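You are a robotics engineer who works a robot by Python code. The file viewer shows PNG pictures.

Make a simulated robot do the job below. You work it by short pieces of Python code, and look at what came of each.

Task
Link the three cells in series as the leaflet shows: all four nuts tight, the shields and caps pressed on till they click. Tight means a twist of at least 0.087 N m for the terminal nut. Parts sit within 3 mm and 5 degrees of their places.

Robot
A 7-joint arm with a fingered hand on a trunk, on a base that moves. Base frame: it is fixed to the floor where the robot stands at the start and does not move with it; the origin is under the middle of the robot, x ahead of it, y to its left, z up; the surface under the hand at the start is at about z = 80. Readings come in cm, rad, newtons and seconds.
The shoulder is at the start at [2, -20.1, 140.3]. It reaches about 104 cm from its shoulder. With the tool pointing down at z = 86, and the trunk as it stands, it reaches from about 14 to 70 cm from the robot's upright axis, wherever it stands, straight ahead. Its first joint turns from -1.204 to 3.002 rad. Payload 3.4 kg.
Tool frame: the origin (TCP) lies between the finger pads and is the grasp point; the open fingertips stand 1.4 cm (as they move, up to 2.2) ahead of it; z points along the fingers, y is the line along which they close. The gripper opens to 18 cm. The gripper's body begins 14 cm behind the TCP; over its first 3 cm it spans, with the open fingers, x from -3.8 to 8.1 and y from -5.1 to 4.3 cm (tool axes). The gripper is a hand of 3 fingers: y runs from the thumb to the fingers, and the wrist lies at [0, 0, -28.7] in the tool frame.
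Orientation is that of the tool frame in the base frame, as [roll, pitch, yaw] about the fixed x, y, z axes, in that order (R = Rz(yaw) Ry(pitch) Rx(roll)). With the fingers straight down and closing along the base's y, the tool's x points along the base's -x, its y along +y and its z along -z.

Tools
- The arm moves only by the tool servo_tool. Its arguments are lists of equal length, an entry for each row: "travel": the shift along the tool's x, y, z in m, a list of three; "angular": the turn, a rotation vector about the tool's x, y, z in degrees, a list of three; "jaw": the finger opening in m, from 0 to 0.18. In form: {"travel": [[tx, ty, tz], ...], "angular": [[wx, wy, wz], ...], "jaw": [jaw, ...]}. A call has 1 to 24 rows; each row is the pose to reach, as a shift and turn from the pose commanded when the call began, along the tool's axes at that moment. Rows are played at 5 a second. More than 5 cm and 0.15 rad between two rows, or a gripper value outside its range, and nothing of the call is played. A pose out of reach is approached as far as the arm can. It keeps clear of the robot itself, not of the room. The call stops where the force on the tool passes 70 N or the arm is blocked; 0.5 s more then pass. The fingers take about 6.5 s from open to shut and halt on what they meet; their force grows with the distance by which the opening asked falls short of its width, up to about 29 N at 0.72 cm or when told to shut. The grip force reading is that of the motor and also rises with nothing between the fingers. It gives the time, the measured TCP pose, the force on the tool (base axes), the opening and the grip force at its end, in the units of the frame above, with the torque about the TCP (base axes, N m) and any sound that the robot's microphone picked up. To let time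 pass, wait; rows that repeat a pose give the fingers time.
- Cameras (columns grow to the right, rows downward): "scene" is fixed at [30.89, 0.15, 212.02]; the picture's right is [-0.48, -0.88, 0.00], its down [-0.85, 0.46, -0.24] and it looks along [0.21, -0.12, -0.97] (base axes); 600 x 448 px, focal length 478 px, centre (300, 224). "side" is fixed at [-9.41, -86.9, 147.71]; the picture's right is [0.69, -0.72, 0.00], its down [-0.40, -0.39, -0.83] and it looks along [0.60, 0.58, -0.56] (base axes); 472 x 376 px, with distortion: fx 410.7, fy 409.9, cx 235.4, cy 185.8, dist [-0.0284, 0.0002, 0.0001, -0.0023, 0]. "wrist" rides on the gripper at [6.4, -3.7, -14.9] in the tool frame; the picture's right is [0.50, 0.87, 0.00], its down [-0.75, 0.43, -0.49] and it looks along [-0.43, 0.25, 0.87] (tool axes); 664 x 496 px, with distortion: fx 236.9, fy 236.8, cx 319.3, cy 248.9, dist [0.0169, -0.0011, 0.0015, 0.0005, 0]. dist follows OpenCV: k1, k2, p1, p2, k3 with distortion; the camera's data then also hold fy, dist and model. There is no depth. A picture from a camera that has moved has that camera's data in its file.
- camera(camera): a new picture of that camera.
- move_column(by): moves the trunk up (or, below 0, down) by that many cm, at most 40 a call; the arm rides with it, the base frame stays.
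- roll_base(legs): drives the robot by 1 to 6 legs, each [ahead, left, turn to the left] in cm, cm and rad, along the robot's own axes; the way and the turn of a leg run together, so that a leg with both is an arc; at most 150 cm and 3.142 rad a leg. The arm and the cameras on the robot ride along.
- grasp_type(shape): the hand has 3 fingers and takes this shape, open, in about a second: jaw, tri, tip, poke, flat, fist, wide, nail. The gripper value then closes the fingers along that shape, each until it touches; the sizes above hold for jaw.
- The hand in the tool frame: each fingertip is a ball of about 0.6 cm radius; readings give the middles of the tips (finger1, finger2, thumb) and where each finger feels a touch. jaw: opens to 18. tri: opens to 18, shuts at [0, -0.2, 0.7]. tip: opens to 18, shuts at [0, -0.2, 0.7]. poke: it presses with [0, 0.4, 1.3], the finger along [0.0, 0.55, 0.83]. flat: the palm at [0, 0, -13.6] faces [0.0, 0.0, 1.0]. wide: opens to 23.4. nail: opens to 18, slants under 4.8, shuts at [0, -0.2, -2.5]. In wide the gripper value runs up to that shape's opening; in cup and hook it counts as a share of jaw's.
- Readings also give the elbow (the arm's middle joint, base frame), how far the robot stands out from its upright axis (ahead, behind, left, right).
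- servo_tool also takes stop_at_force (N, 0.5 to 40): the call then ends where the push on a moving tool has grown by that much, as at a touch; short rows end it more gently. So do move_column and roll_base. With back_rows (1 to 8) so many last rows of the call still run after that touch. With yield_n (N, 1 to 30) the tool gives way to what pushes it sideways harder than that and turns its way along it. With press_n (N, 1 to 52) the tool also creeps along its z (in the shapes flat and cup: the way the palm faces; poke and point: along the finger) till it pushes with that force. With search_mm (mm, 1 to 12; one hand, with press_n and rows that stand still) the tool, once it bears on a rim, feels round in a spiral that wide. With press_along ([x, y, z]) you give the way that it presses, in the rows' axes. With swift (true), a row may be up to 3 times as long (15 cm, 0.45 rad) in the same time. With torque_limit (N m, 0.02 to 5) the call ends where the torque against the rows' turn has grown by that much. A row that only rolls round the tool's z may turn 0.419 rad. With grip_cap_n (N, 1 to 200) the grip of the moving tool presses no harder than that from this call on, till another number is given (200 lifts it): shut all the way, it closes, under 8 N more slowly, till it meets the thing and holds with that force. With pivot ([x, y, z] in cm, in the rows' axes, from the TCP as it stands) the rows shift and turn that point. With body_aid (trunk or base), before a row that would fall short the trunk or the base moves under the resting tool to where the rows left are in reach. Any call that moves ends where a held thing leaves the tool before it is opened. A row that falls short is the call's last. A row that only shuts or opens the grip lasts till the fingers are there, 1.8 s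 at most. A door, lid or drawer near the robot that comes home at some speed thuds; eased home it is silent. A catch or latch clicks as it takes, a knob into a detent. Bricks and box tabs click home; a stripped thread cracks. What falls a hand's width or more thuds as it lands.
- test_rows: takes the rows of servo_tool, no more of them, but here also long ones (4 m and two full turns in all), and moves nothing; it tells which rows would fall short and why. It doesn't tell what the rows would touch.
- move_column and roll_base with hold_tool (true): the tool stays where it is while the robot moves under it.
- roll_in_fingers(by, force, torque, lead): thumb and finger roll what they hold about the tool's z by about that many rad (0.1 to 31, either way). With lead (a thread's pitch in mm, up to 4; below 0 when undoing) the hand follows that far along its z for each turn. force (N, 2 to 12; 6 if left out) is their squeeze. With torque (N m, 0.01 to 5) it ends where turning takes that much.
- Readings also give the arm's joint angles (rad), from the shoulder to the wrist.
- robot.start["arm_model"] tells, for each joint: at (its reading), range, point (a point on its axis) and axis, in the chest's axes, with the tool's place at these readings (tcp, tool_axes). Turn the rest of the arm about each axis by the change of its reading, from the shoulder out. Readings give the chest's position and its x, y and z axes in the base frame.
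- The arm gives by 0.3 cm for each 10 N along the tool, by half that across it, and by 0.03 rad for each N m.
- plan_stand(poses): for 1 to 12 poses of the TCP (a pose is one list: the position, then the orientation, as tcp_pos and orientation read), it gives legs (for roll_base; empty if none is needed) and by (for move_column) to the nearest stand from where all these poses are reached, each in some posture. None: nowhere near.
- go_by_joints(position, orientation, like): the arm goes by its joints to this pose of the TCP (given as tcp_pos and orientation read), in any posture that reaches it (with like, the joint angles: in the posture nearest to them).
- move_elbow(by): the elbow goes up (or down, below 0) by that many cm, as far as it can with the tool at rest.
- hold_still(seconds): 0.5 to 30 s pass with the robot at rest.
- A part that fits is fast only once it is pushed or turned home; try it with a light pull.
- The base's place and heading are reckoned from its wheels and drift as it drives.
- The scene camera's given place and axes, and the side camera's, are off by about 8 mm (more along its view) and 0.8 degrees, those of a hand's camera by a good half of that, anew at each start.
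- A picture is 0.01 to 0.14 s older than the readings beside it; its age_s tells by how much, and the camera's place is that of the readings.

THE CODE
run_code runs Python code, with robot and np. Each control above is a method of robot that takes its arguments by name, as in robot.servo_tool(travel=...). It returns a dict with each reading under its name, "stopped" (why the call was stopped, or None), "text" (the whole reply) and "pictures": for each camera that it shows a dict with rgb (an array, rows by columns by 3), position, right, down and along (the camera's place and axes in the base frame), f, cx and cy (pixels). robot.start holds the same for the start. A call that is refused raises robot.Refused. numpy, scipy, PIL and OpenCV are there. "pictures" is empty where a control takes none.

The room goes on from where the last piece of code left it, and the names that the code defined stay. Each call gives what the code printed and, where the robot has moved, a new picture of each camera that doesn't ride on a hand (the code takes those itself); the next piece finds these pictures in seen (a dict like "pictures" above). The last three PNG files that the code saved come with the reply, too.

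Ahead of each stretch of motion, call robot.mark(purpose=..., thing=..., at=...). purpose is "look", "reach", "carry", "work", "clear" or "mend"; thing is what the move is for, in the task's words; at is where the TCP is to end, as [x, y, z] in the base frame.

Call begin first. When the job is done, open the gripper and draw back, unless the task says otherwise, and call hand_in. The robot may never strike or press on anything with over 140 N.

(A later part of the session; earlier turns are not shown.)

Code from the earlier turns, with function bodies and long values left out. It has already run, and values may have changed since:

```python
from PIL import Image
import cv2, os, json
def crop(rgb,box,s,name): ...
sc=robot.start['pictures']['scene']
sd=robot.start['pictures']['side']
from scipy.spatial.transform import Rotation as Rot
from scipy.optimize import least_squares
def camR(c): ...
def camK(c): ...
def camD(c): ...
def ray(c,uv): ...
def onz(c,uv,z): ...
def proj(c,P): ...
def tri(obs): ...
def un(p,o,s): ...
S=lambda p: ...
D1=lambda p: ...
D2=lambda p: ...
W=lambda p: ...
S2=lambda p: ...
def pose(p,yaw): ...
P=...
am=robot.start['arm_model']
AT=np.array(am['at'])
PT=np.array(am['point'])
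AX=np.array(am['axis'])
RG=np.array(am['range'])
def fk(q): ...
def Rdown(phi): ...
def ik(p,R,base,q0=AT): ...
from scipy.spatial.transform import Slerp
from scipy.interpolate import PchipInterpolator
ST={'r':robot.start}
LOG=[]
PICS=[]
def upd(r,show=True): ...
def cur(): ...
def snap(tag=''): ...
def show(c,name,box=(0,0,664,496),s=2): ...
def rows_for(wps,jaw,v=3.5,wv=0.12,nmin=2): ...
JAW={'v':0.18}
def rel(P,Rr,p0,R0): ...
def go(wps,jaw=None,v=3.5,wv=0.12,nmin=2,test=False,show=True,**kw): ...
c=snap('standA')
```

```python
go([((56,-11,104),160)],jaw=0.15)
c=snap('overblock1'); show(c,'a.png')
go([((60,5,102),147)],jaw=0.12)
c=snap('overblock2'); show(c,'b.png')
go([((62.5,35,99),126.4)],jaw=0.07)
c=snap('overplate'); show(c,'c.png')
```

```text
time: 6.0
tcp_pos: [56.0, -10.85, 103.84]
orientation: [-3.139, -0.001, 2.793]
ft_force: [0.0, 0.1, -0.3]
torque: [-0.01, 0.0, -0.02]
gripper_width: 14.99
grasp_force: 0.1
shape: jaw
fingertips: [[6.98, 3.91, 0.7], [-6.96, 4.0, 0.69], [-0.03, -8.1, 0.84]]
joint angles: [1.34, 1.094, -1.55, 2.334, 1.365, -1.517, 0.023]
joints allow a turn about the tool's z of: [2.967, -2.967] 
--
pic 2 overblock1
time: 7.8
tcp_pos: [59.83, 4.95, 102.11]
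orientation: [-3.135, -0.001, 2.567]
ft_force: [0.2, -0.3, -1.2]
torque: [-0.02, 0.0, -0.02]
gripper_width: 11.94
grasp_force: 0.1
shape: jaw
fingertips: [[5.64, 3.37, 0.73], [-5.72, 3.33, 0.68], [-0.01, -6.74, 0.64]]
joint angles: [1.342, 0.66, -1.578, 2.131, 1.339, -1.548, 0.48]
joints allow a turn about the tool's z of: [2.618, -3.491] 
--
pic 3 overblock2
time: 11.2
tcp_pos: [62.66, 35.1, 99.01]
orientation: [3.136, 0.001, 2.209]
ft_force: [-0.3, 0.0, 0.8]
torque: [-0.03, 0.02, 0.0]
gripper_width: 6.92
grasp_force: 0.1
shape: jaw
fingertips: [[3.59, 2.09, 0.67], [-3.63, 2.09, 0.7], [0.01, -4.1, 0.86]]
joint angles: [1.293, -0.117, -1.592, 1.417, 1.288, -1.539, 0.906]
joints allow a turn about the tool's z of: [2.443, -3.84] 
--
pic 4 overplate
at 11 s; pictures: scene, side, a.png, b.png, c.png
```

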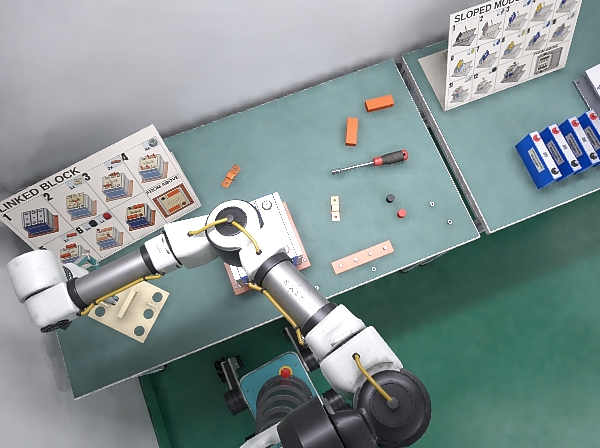

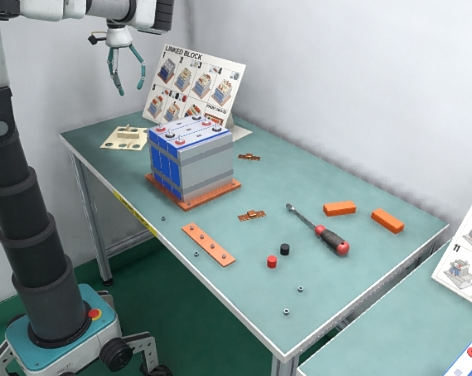

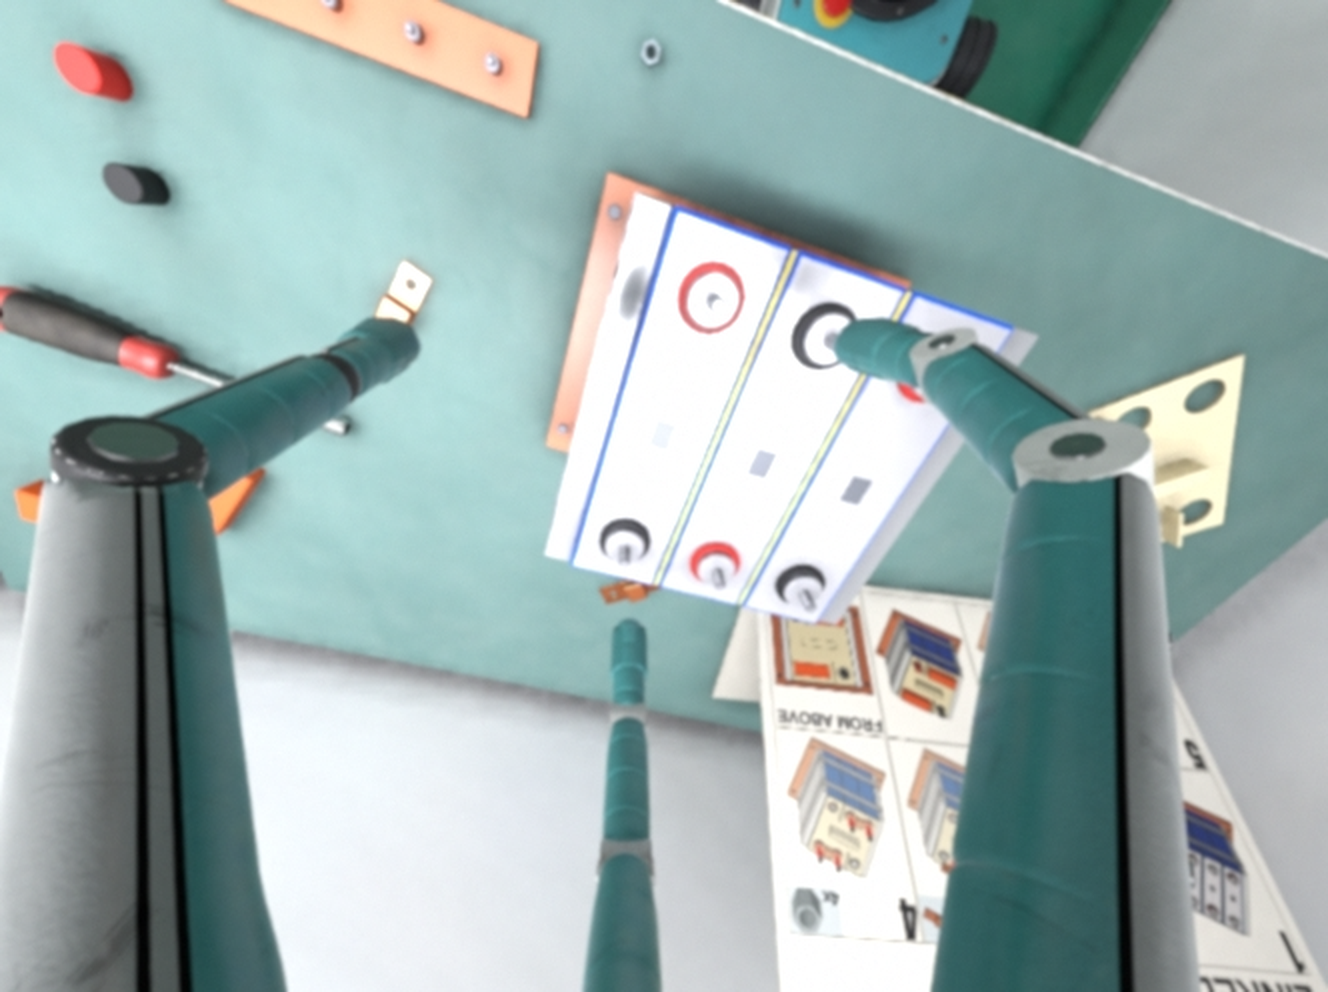

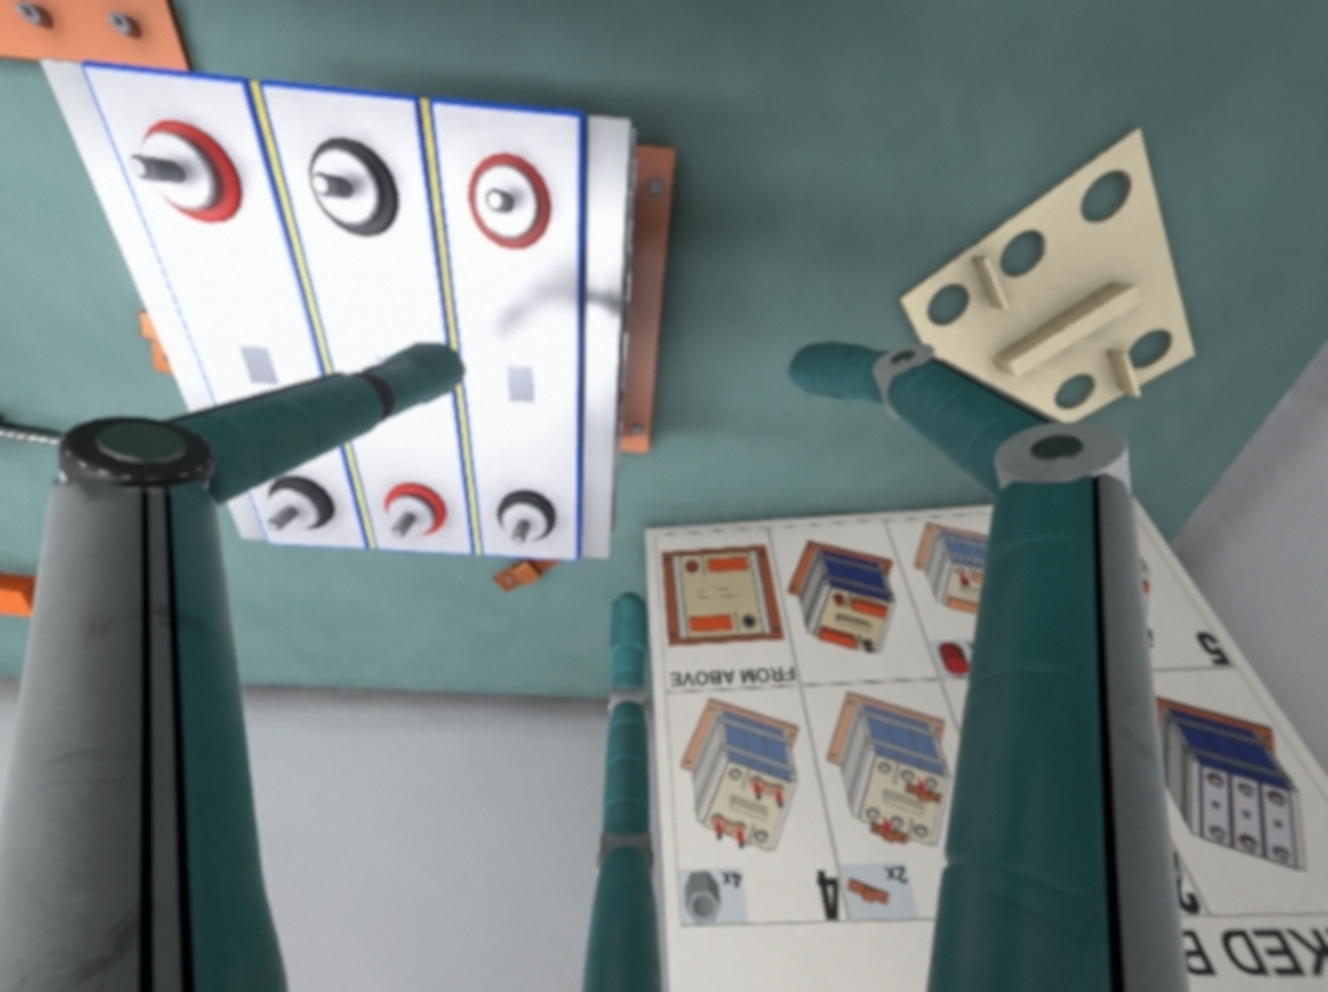

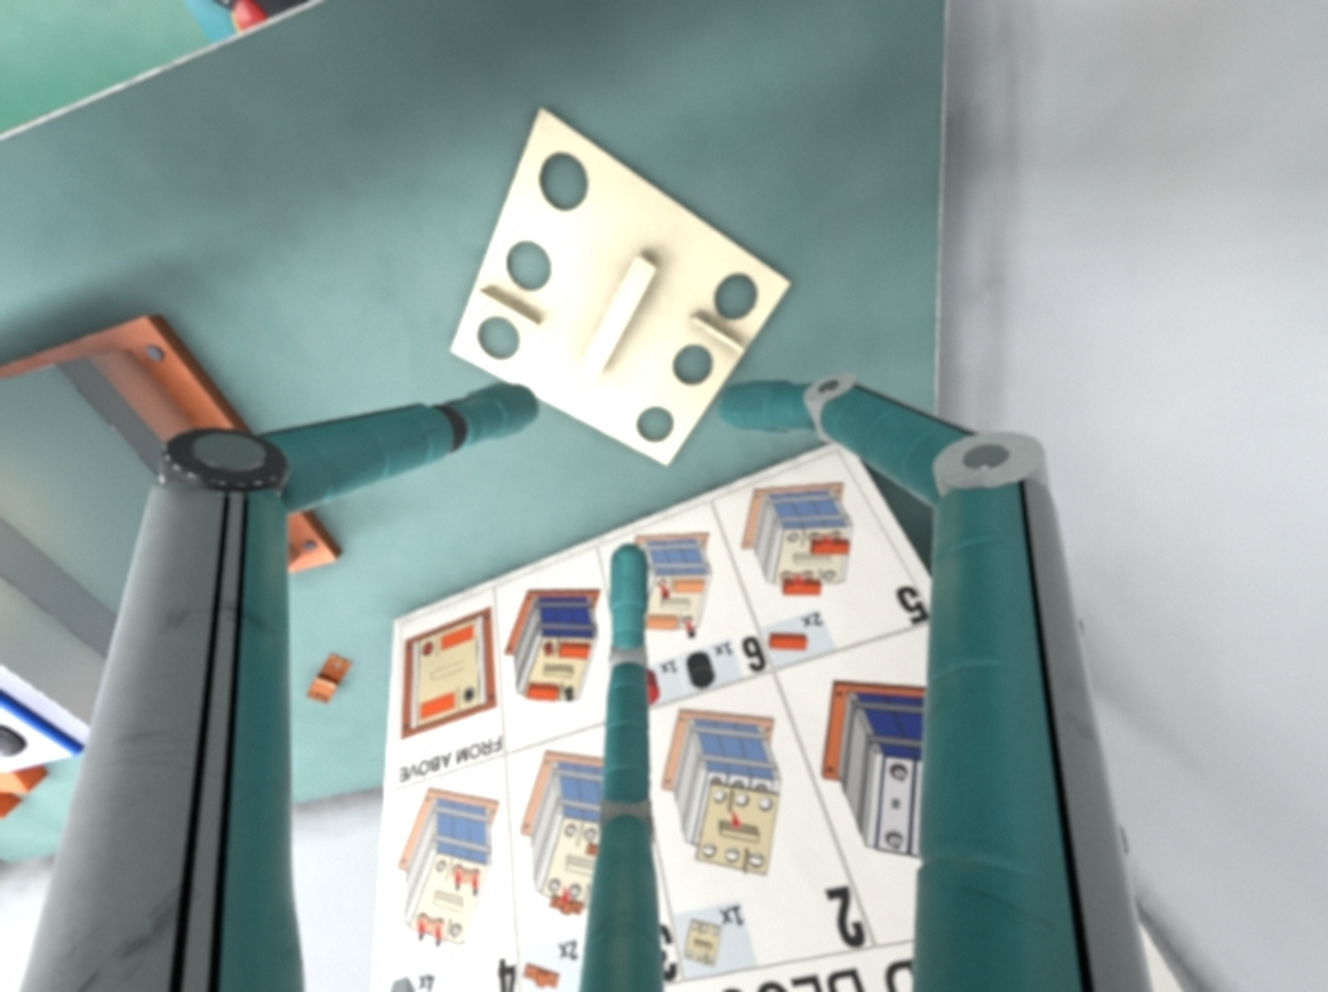

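```python
def mosaic(items,name,s=8,cols=3):
    ims=[]
    for c,box in items:
        im=Image.fromarray(c['rgb']).crop(box); ims.append(im.resize((im.width*s,im.height*s),Image.BICUBIC))
    w_=max(i.width for i in ims);h_=max(i.height for i in ims);rows=(len(ims)+cols-1)//cols
    M=Image.new('RGB',(w_*cols,h_*rows))
    for k,i in enumerate(ims): M.paste(i,((k%cols)*w_,(k//cols)*h_))
    M.save(name)
mosaic([(PICS[2],(190,0,270,50)),(PICS[2],(290,0,370,50)),(PICS[3],(0,0,80,50)),(PICS[1],(355,160,435,220))],'a.png',8,2)
Image.fromarray(PICS[3]['rgb']).crop((320,255,500,480)).rotate(180).resize((900,1125),Image.LANCZOS).save('b.png')
Image.fromarray(PICS[4]['rgb']).crop((190,220,470,496)).rotate(180).resize((1260,1242),Image.LANCZOS).save('c.png')
```

```text
at 11 s; pictures: a.png, b.png, c.png
```

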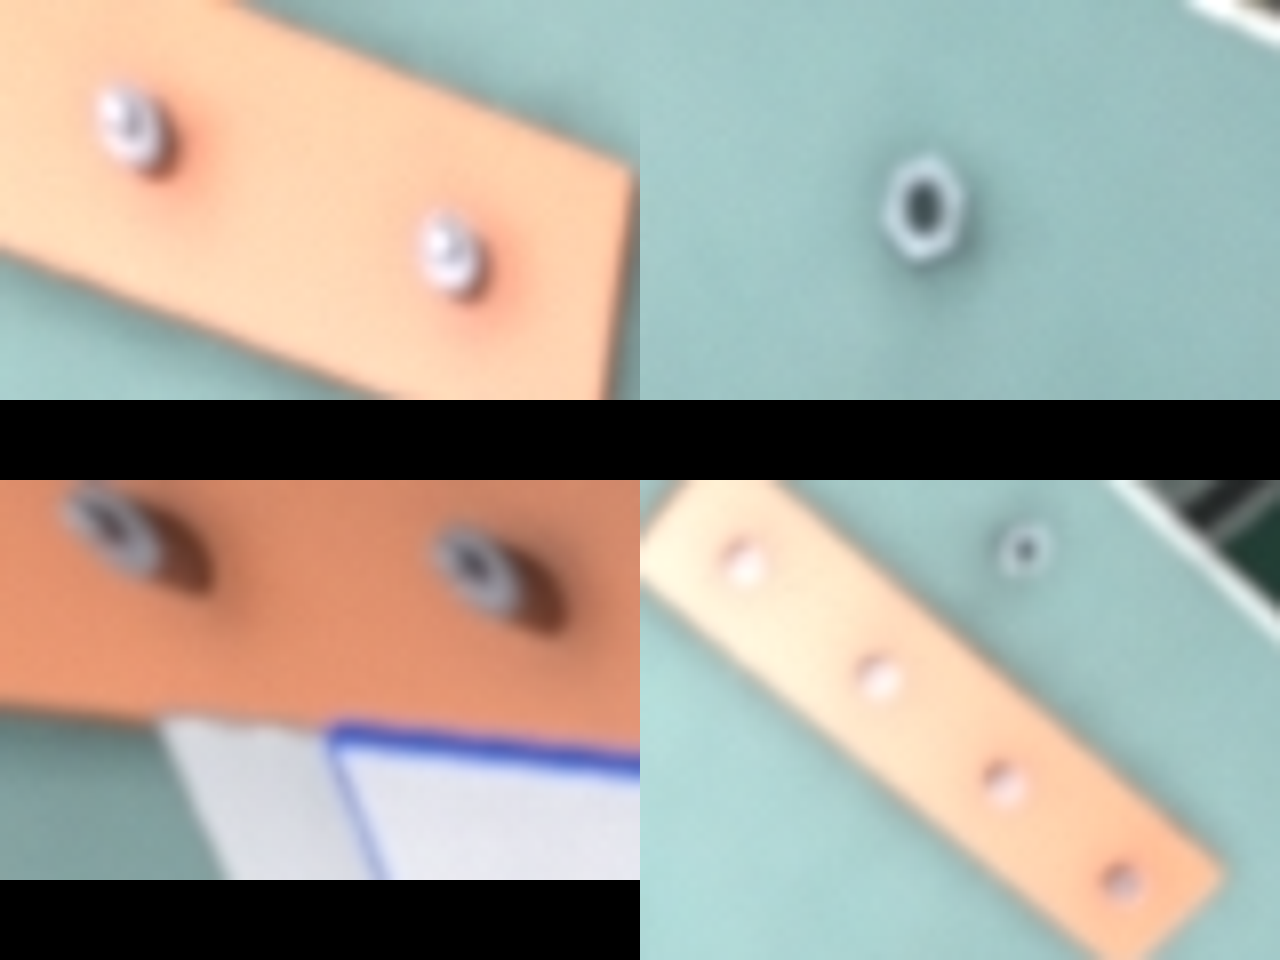

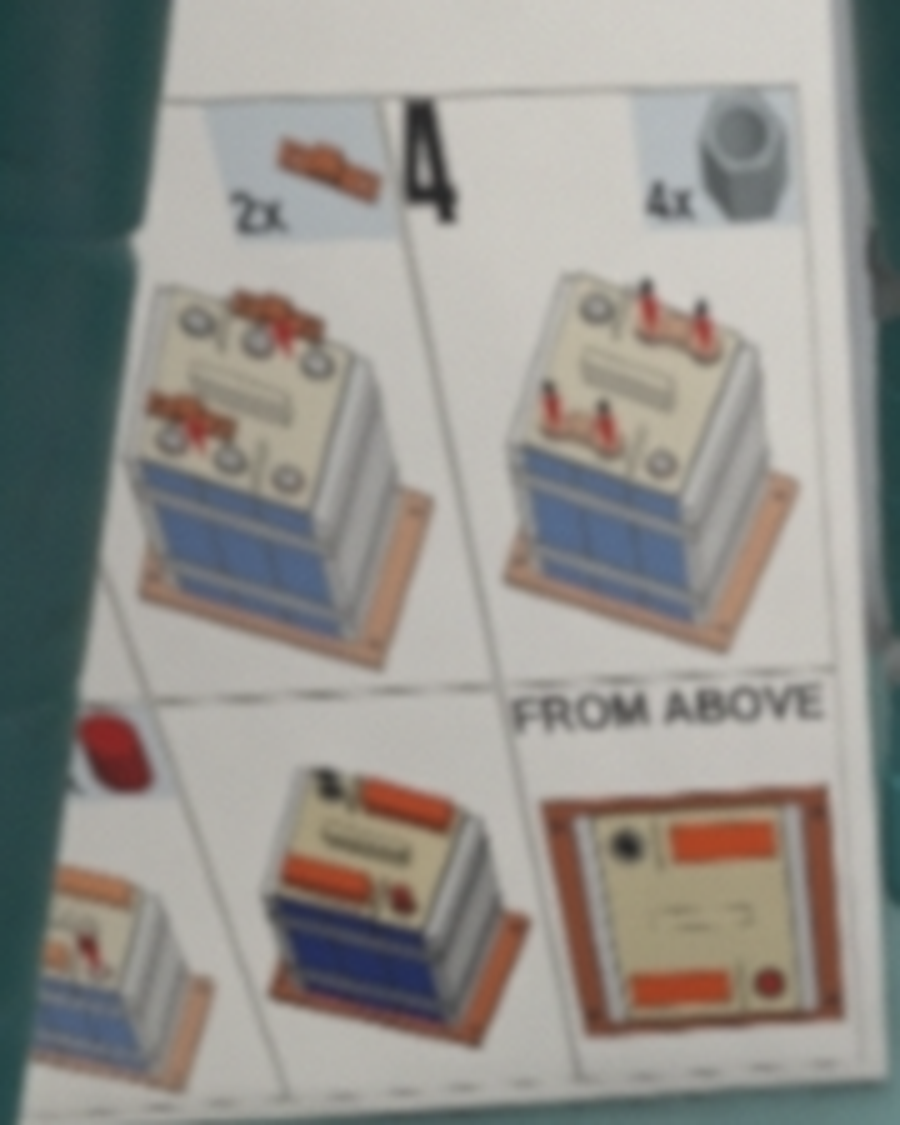

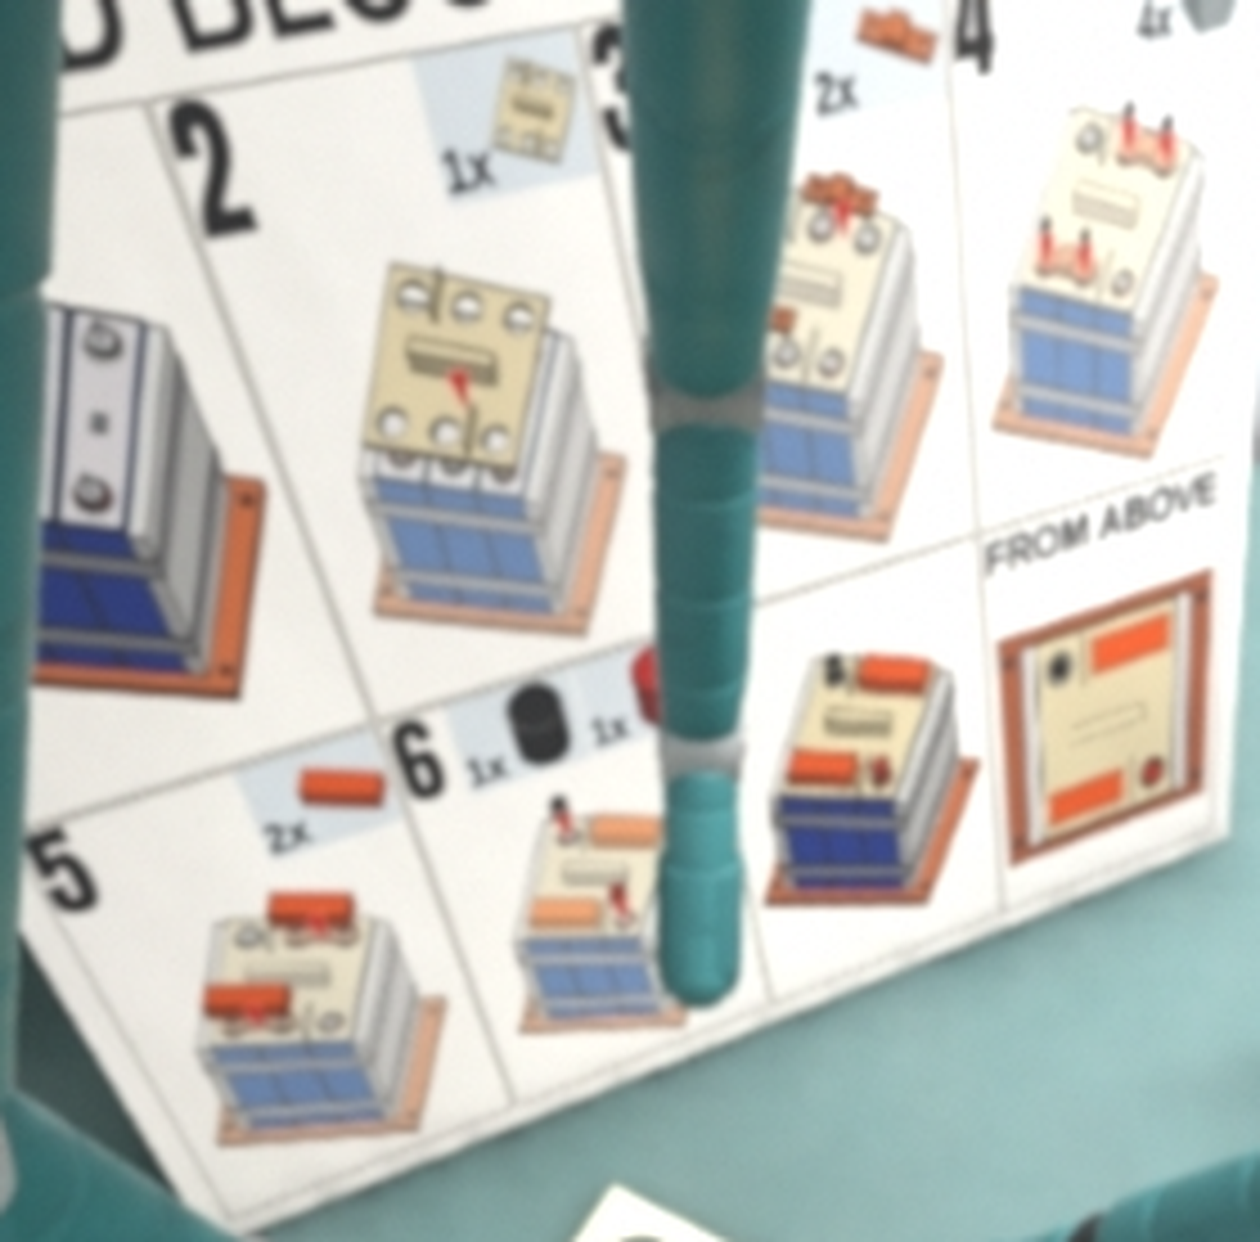

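```python
upd(robot.move_column(by=-13))
print(ST['r']['chest position'],ST['r']['chest axes'],ST['r']['robot x, y, heading'])
c=snap('plate2'); show(c,'a.png')
for c in PICS:
    print(c['tag'],c['R'].T@(c['position']-c['p']),Rot.from_matrix(c['R'].T@camR(c)).as_rotvec(),c['base'])
```

```text
time: 13.3
tcp_pos: [62.55, 34.94, 86.28]
orientation: [3.136, -0.001, 2.209]
ft_force: [-0.2, -0.6, -0.4]
torque: [-0.01, -0.02, -0.05]
gripper_width: 6.92
grasp_force: 0.1
shape: jaw
fingertips: [[3.59, 2.09, 0.67], [-3.63, 2.09, 0.7], [0.01, -4.1, 0.86]]
joint angles: [1.054, -0.162, -1.302, 1.422, 0.969, -1.798, 0.801] 
--
[14.16, 12.11, 127.17] [[0.9997, 0.0007, -0.0254], [-0.0007, 1.0, 0.0006], [0.0254, -0.0006, 0.9997]] [12.97, 11.9, -0.0]
pic 5 plate2
start [  6.148  -3.938 -14.798] [-0.464 -0.268  1.022] [0.39, -0.22, -0.002]
standA [  6.272  -3.698 -14.782] [-0.466 -0.269  1.02 ] [13.26, 12.12, -0.002]
overblock1 [  6.51   -3.804 -14.994] [-0.47  -0.269  1.023] [12.97, 11.9, -0.0]
overblock2 [  6.275  -3.604 -14.9  ] [-0.467 -0.268  1.024] [12.97, 11.9, -0.0]
overplate [  6.214  -3.614 -14.857] [-0.466 -0.27   1.023] [12.97, 11.9, -0.0]
plate2 [  6.497  -3.688 -14.814] [-0.467 -0.269  1.025] [12.97, 11.9, -0.0]
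at 13 s; pictures: scene, side, a.png
```

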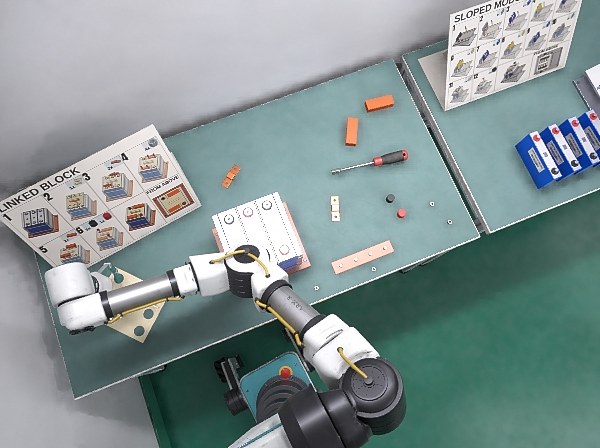

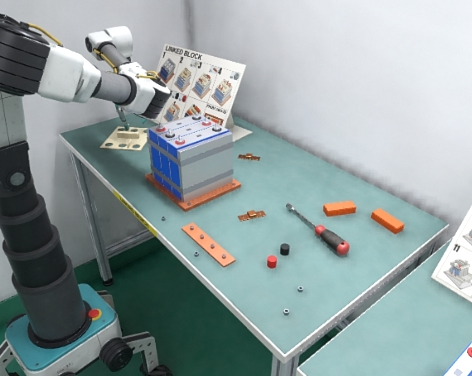

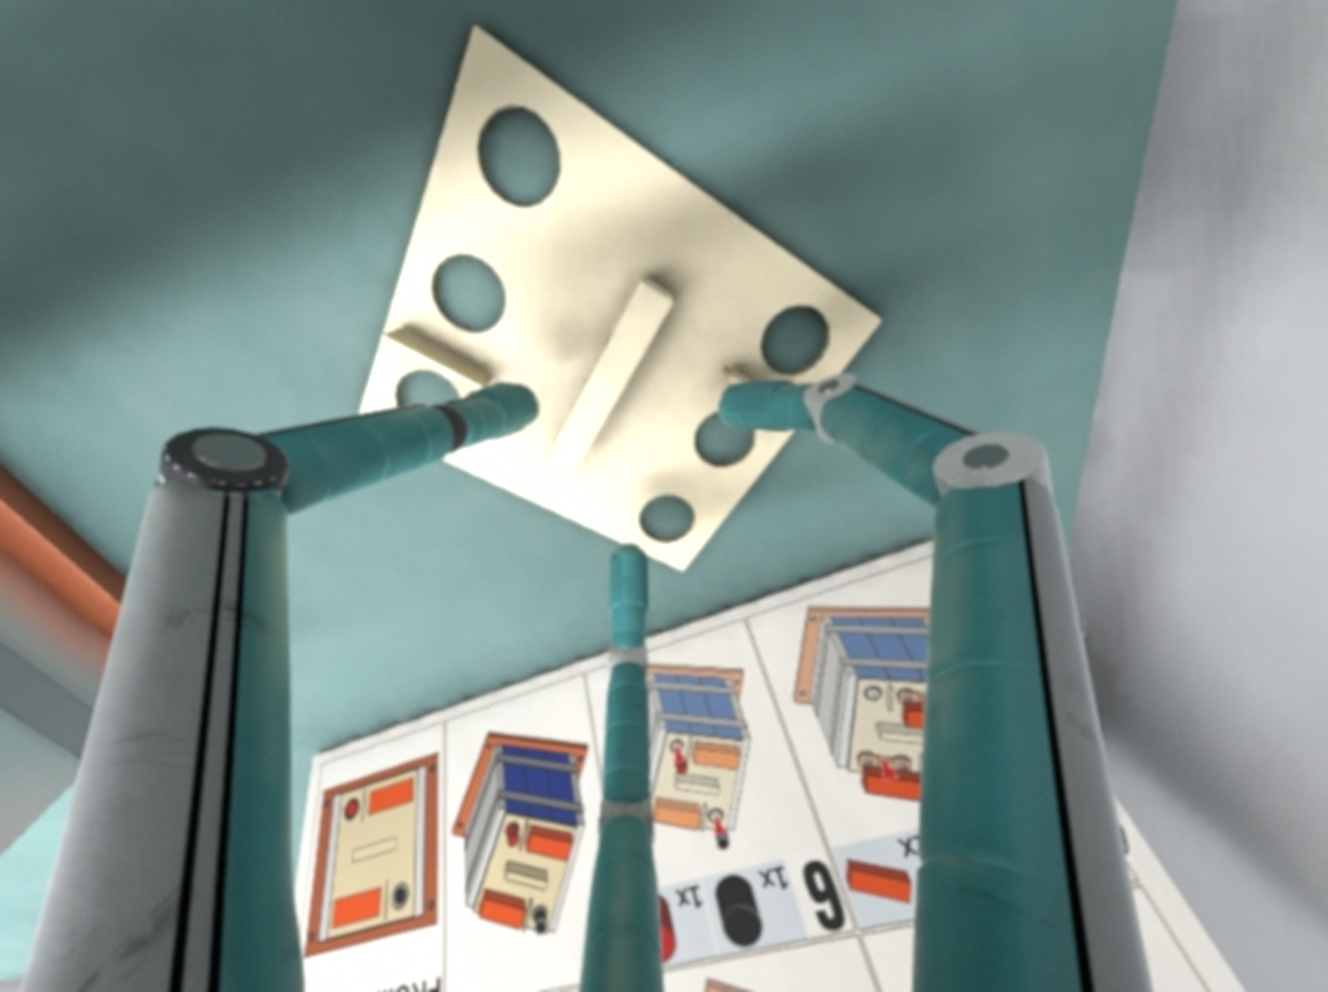

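```python
print([l.get('elbow') for l in LOG])
CT=np.array([6.4,-3.7,-14.9]); CR=Rot.from_matrix([c['R'].T@camR(c) for c in PICS]).mean().as_matrix(); print(CR.T)
def tcp_of(c):
    R=camR(c)@CR.T; return c['position']-R@CT,R
tg=[None,None,(56,-11,104),(60,5,102),(62.5,35,99)]
for i,c in enumerate(PICS):
    p,R=tcp_of(c); print(c['tag'],p,Rot.from_matrix(R).as_euler('xyz'),c['p'])
for i in (2,3,4):
    print(tcp_of(PICS[i])[0]-tcp_of(PICS[i-1])[0]-tcp_of(PICS[i-1])[1]@PICS[i-1]['R'].T@(np.array(tg[i])-PICS[i-1]['p']))
a=robot.camera(camera='wrist')['pictures']['wrist'];print(a['position'],PICS[-1]['position'],np.abs(a['rgb'].astype(int)-PICS[-1]['rgb']).mean())
```

```text
[[6.84, -45.51, 141.35], [35.12, -40.59, 135.61], [46.43, -28.67, 132.36], [51.48, -0.38, 129.7], [48.32, 1.7, 108.75]]
[[ 0.5    0.866 -0.   ]
 [-0.754  0.435 -0.492]
 [-0.426  0.246  0.87 ]]
start [ 30.755 -57.262 113.701] [-3.14  -0.001 -3.14 ] [ 30.53 -57.   113.82]
standA [ 43.713 -44.643 113.829] [-3.141  0.    -3.138] [ 43.59 -44.64 113.95]
overblock1 [ 55.899 -10.875 103.955] [3.141 0.001 2.793] [ 56.   -10.85 103.84]
overblock2 [ 59.988   4.969 102.11 ] [-3.136 -0.001  2.566] [ 59.83   4.95 102.11]
overplate [62.831 34.987 98.966] [3.137 0.001 2.208] [62.66 35.1  99.01]
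plate2 [62.502 35.018 86.196] [ 3.136 -0.001  2.207] [62.55 34.94 86.28]
[-0.133  0.109  0.125]
[ 0.089 -0.011 -0.05 ]
[ 0.133 -0.031 -0.065]
[ 55.66  37.9  101.08] [ 55.66  37.9  101.08] 2.328426609664464
at 13 s; pictures: none, as the robot has not moved
```

```python
from scipy.ndimage import map_coordinates, gaussian_filter1d
CAL={'x':np.zeros(6)}
def cal(c,x=None):
    if x is None: x=CAL['x']
    p,R=tcp_of(c); d=dict(c)
    Rc=R@Rot.from_rotvec(x[3:6]).as_matrix()@CR
    d['position']=p+R@(CT+x[:3]); d['right'],d['down'],d['along']=Rc.T
    return d
def onz_many(c,uv,z):
    p=cv2.undistortPoints(np.array(uv,float)[:,None,:],camK(c),camD(c))[:,0]
    d=np.c_[p,np.ones(len(p))]@camR(c).T;o=np.array(c['position']);return o+d*((z-o[2])/d[:,2])[:,None]
def samp(img,uv): return map_coordinates(img,[uv[...,1],uv[...,0]],order=1,mode='nearest')
def circ(c,uv0,z,r0,sign=1,ch=None,span=0.35,it=2):
    img=c['rgb'].astype(float); img=img[...,1] if ch is None else img@np.array(ch,float)
    C=onz(c,uv0,z); th=np.linspace(0,2*np.pi,60,endpoint=False); U=np.c_[np.cos(th),np.sin(th),0*th]; r=r0
    for _ in range(it):
        rr=np.linspace(r*(1-span),r*(1+span),61)
        uv=proj(c,(C+U[:,None,:]*rr[None,:,None]).reshape(-1,3)).reshape(60,61,2)
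        g=sign*gaussian_filter1d(samp(img,uv),3,axis=1,order=1); k=g.argmax(1); gm=g.max(1)
        E=(C+U*rr[k][:,None])[(gm>0.4*np.median(gm))&(k>2)&(k<58)]
        s=least_squares(lambda x:np.linalg.norm(E[:,:2]-x[:2],axis=1)-x[2],[C[0],C[1],r],loss='cauchy',f_scale=0.05*r0)
        C=np.r_[s.x[:2],z]; r=s.x[2]
    return proj(c,C)[0],C,r,np.median(np.abs(s.fun))
OBS=[]
ini={1:{'tFR':(842,712),'tFM':(875,732),'tFL':(907,751),'tNR':(949,640)},
2:{'tNR':(711,297),'tNM':(825,335),'tFR':(625,540),'tFM':(715,563),'tFL':(801,584),'h0':(1204,395)},
3:{'tNR':(192,171),'tNM':(353,187),'tNL':(510,201),'tFR':(300,504),'tFM':(415,510),'tFL':(526,516),'h0':(1106,195),'h1':(1023,252),'h2':(948,304),'h3':(1150,348),'h4':(1074,391)},
4:{'h0':(563,181),'h1':(529,265),'h2':(499,337),'h3':(735,295),'h4':(692,364),'h5':(655,424)},
5:{'h0':(519,156),'h1':(469,293),'h3':(795,339),'h4':(724,437),'h5':(667,518)}}
for i,d in ini.items():
    for k,p in d.items():
        t=k[0]=='t'
        uv,C,r,e=circ(cal(PICS[i]),W(p),96 if t else 77,1.45,1,(0,1,0) if t else (1,0,0))
        print(i,k,uv,C,round(r,3),round(e,3)); OBS.append((i,k,uv,0.4 if i>1 else 1.0))
for i,k,p in [(1,'nutA',(907,439)),(2,'nutA',(651,51.5)),(1,'p1',(831,420)),(2,'p1',(492.5,63)),(3,'p1',(119,22)),(1,'p2',(801,395)),(2,'p2',(413,31)),(3,'p2',(29,13)),(1,'l1b',(713,488)),(2,'l1b',(411,285)),(3,'bNL',(656,187)),(4,'bNL',(155,353)),(3,'bFL',(636,429)),(4,'bFL',(308,547)),(1,'bNR',(851,499)),(2,'bNR',(615,212)),(1,'bFR',(752,586)),(2,'bFR',(563,429))]:
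    OBS.append((i,k,np.array(W(p)),0.8))
def BA(OBS,sp=0.03,sr=0.001,extra=None):
    names=sorted({o[1] for o in OBS if sum(q[1]==o[1] for q in OBS)>1}); ids=sorted({o[0] for o in OBS})
    ob=[o for o in OBS if o[1] in names]
    P0=np.array([tri([(cal(PICS[i]),uv) for i,k,uv,s in ob if k==n])[0] for n in names])
    def f(x):
        P=x[6:6+P0.size].reshape(-1,3); D=x[6+P0.size:].reshape(-1,6); res=[]
        for j,i in enumerate(ids):
            c=cal(PICS[i],x[:6]+D[j]); oo=[o for o in ob if o[0]==i]
            if oo: res.append(((proj(c,[P[names.index(o[1])] for o in oo])-np.array([o[2] for o in oo]))/np.array([o[3] for o in oo])[:,None]).ravel())
        res+= [x[:3]/0.35,x[3:6]/0.006,(D[:,:3]/sp).ravel(),(D[:,3:]/sr).ravel()]
        if extra: res.append(extra(x[:6],dict(zip(names,P))))
        return np.concatenate(res)
    s=least_squares(f,np.r_[CAL['x'],P0.ravel(),np.zeros(6*len(ids))],loss='soft_l1',x_scale='jac')
    sd_=np.sqrt(np.diag(np.linalg.inv(s.jac.T@s.jac)))
    print('cost',s.cost,'cal',s.x[:3],np.degrees(s.x[3:6]),'sd',sd_[:3],np.degrees(sd_[3:6]))
    return s.x[:6],dict(zip(names,s.x[6:6+P0.size].reshape(-1,3))),dict(zip(ids,s.x[6+P0.size:].reshape(-1,6))),s
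for sp,sr in [(0.005,0.0002),(0.1,0.002)]:
    x,PTS,Dd,s=BA(OBS,sp,sr)
    for k,v in PTS.items(): print(k,v)
    print(Dd)
```

```text
1 tFR [420.263 355.092] [64.781 -7.845 96.   ] 1.472 0.042
1 tFM [436.784 364.67 ] [65.359 -2.678 96.   ] 1.436 0.035
1 tFL [452.817 374.224] [66.017  2.685 96.   ] 1.436 0.044
1 tNR [473.672 318.988] [51.766 -6.366 96.   ] 1.435 0.026
2 tNR [355.11  149.085] [50.696 -8.547 96.   ] 1.475 0.002
2 tNM [411.863 168.009] [51.371 -2.974 96.   ] 1.496 0.017
2 tFR [312.005 270.003] [ 64.29  -10.247  96.   ] 1.507 0.023
2 tFM [356.997 281.116] [64.938 -4.676 96.   ] 1.521 0.032
2 tFL [399.48  291.763] [65.597  0.869 96.   ] 1.503 0.03
2 h0 [601.734 197.754] [52.854 39.417 77.   ] 1.487 0.019
3 tNR [96.486 86.488] [ 50.049 -10.788  96.   ] 1.561 0.033
3 tNM [176.754  94.152] [50.755 -5.155 96.   ] 1.547 0.02
3 tNL [254.492 101.216] [51.463  0.507 96.   ] 1.524 0.003
3 tFR [150.861 250.899] [ 63.793 -12.428  96.   ] 1.524 0.025
3 tFM [207.577 254.092] [64.465 -6.803 96.   ] 1.532 0.033
3 tFL [262.95  257.626] [65.18 -1.19 96.  ] 1.526 0.02
3 h0 [552.307  98.017] [52.389 37.956 77.   ] 1.517 0.01
3 h1 [510.732 126.539] [55.655 33.489 77.   ] 1.506 0.014
3 h2 [473.527 152.111] [58.923 29.022 77.   ] 1.498 0.015
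3 h3 [574.446 174.017] [63.208 45.862 77.   ] 1.486 0.018
3 h4 [536.844 195.443] [66.479 41.363 77.   ] 1.481 0.018
4 h0 [281.413  90.677] [51.76  34.548 77.   ] 1.544 0.001
4 h1 [263.957 132.709] [55.091 30.024 77.   ] 1.542 0.002
4 h2 [248.929 168.728] [58.41  25.519 77.   ] 1.537 0.015
4 h3 [367.392 148.116] [62.744 42.654 77.   ] 1.53 0.014
4 h4 [345.952 182.078] [66.06  38.156 77.   ] 1.521 0.016
4 h5 [327.159 211.816] [69.381 33.646 77.   ] 1.515 0.02
5 h0 [259.273  78.873] [51.456 34.481 77.   ] 1.671 0.002
5 h1 [234.111 146.97 ] [55.001 29.658 77.   ] 1.667 0.001
5 h3 [397.01  170.242] [63.173 43.116 77.   ] 1.641 0.001
5 h4 [361.732 219.221] [66.709 38.304 77.   ] 1.642 0.005
5 h5 [333.026 259.147] [70.225 33.515 77.   ] 1.637 0.004
cost 10.088173584777637 cal [-0.379 -0.1   -0.04 ] [-0.234  0.469 -0.396] sd [0.266 0.274 0.352] [0.085 0.13  0.188]
bFL [66.263  4.367 81.723]
bFR [ 64.063 -15.818  81.382]
bNL [50.398  6.379 81.832]
bNR [ 47.991 -13.961  81.622]
h0 [52.304 34.846 81.098]
h1 [55.287 30.842 81.018]
h2 [58.294 26.826 80.974]
h3 [62.041 42.118 81.036]
h4 [65.055 38.123 80.923]
h5 [68.176 34.081 80.608]
l1b [ 55.193 -27.941  80.696]
nutA [ 39.489 -13.162  80.591]
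p1 [ 41.917 -22.226  81.72 ]
p2 [ 41.426 -26.698  81.719]
tFL [63.939 -0.484 98.394]
tFM [63.36  -5.454 98.354]
tFR [ 62.81  -10.44   98.314]
tNM [51.223 -4.03  98.517]
tNR [50.64  -9.013 98.45 ]
{1: array([ 0.,  0., -0., -0., -0., -0.]), 2: array([-0.   , -0.001,  0.001,  0.   , -0.   ,  0.   ]), 3: array([-0.001,  0.001,  0.   , -0.   , -0.   , -0.   ]), 4: array([ 0.001, -0.001,  0.   ,  0.   ,  0.   ,  0.   ]), 5: array([-0.001,  0.001, -0.   , -0.   , -0.   , -0.   ])}
cost 2.9887143941667453 cal [-0.014  0.073  0.   ] [-0.316  0.141 -0.265] sd [0.321 0.328 0.35 ] [0.159 0.279 0.227]
bFL [66.224  4.619 81.809]
bFR [ 63.947 -15.619  81.596]
bNL [50.364  6.644 81.823]
bNR [ 47.94  -13.723  81.752]
h0 [52.335 35.145 80.934]
h1 [55.321 31.123 80.915]
h2 [58.309 27.102 80.883]
h3 [62.113 42.422 80.948]
h4 [65.12  38.408 80.876]
h5 [68.105 34.391 80.853]
l1b [ 55.095 -27.69   80.801]
nutA [ 39.479 -12.902  80.653]
p1 [ 41.875 -21.962  81.66 ]
p2 [ 41.372 -26.44   81.652]
tFL [63.888 -0.229 98.346]
tFM [63.295 -5.219 98.319]
tFR [ 62.731 -10.219  98.293]
tNM [51.109 -3.772 98.411]
tNR [50.518 -8.764 98.366]
{1: array([ 0.022,  0.021, -0.013, -0.001,  0.001,  0.   ]), 2: array([-0.032, -0.016,  0.018,  0.   , -0.   ,  0.   ]), 3: array([ 0.001, -0.009, -0.006, -0.   , -0.001, -0.002]), 4: array([ 0.046, -0.014,  0.008,  0.   ,  0.001,  0.001]), 5: array([-0.037,  0.025, -0.006, -0.   , -0.   , -0.   ])}
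at 13 s; pictures: none, as the robot has not moved
```

```python
x,PTS,Dd,s=BA(OBS,0.02,0.0005); CAL['x']=x
def over(c,box,s=6,pts=(),lines=(),col=(255,0,0)):
    im=np.array(Image.fromarray(c['rgb']).crop(box).resize(((box[2]-box[0])*s,(box[3]-box[1])*s),Image.BICUBIC))
    cc=cal(c) if 'tag' in c else c
    T=lambda P:((proj(cc,P)+0.5-np.array(box[:2]))*s-0.5)
    if len(pts):
        for u in T(pts): cv2.drawMarker(im,tuple(np.round(u).astype(int).tolist()),col,cv2.MARKER_CROSS,12,1)
    for L in lines: cv2.polylines(im,[np.round(T(L)*16).astype(np.int32)],False,col,1,cv2.LINE_AA,4)
    return im
def ring(C,r,R=np.eye(3),n=40):
    th=np.linspace(0,2*np.pi,n+1); return np.array(C)+(np.c_[np.cos(th),np.sin(th),0*th]*r)@R.T
def tipsW(c):
    p,R=tcp_of(c); return p+c['tips']@R.T
def ball(c,C,r=0.6):
    d=C-cal(c)['position'];d/=np.linalg.norm(d);a=np.cross(d,[1,0,0]);a/=np.linalg.norm(a)
    return ring(C,r,np.c_[a,np.cross(d,a),d])
def save(im,n): Image.fromarray(im).save(n)
c=PICS[4]; save(over(c,(220,170,420,320),6,tipsW(c),[ball(c,t) for t in tipsW(c)]),'a.png')
c=PICS[1]; save(over(c,(130,130,500,370),4,tipsW(c),[ball(c,t) for t in tipsW(c)]),'b.png')
H=np.array([PTS['h%d'%i] for i in range(6)]);pc=H.mean(0);u=(H[0]-H[2]+H[3]-H[5]);u[2]=0;u/=np.linalg.norm(u);print(pc,np.degrees(np.arctan2(u[1],u[0])))
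def box3(C,ang,L,Wd,z0,z1):
    u=np.array([np.cos(np.radians(ang)),np.sin(np.radians(ang)),0]);v=np.array([-u[1],u[0],0])
    q=[np.r_[C[0],C[1],0]+a*L/2*u+b*Wd/2*v for a,b in [(1,1),(1,-1),(-1,-1),(-1,1),(1,1)]];q=np.array(q)
    return [q+[0,0,z0],q+[0,0,z1]]+[np.array([k+[0,0,z0],k+[0,0,z1]]) for k in q[:4]]
L=box3(pc,126.8,8.2,1.2,80.95,82.9)
save(np.hstack([over(PICS[3],(470,110,590,250),4,(),L),over(PICS[4],(250,90,370,230),4,(),L),over(PICS[5],(250,110,370,250),4,(),L)]),'c.png')
```

```text
cost 7.652754834797845 cal [-0.225 -0.074 -0.019] [-0.268  0.349 -0.374] sd [0.274 0.298 0.35 ] [0.094 0.175 0.193]
[60.158 34.577 80.919] 126.9013045071207
at 13 s; pictures: a.png, b.png, c.png
```

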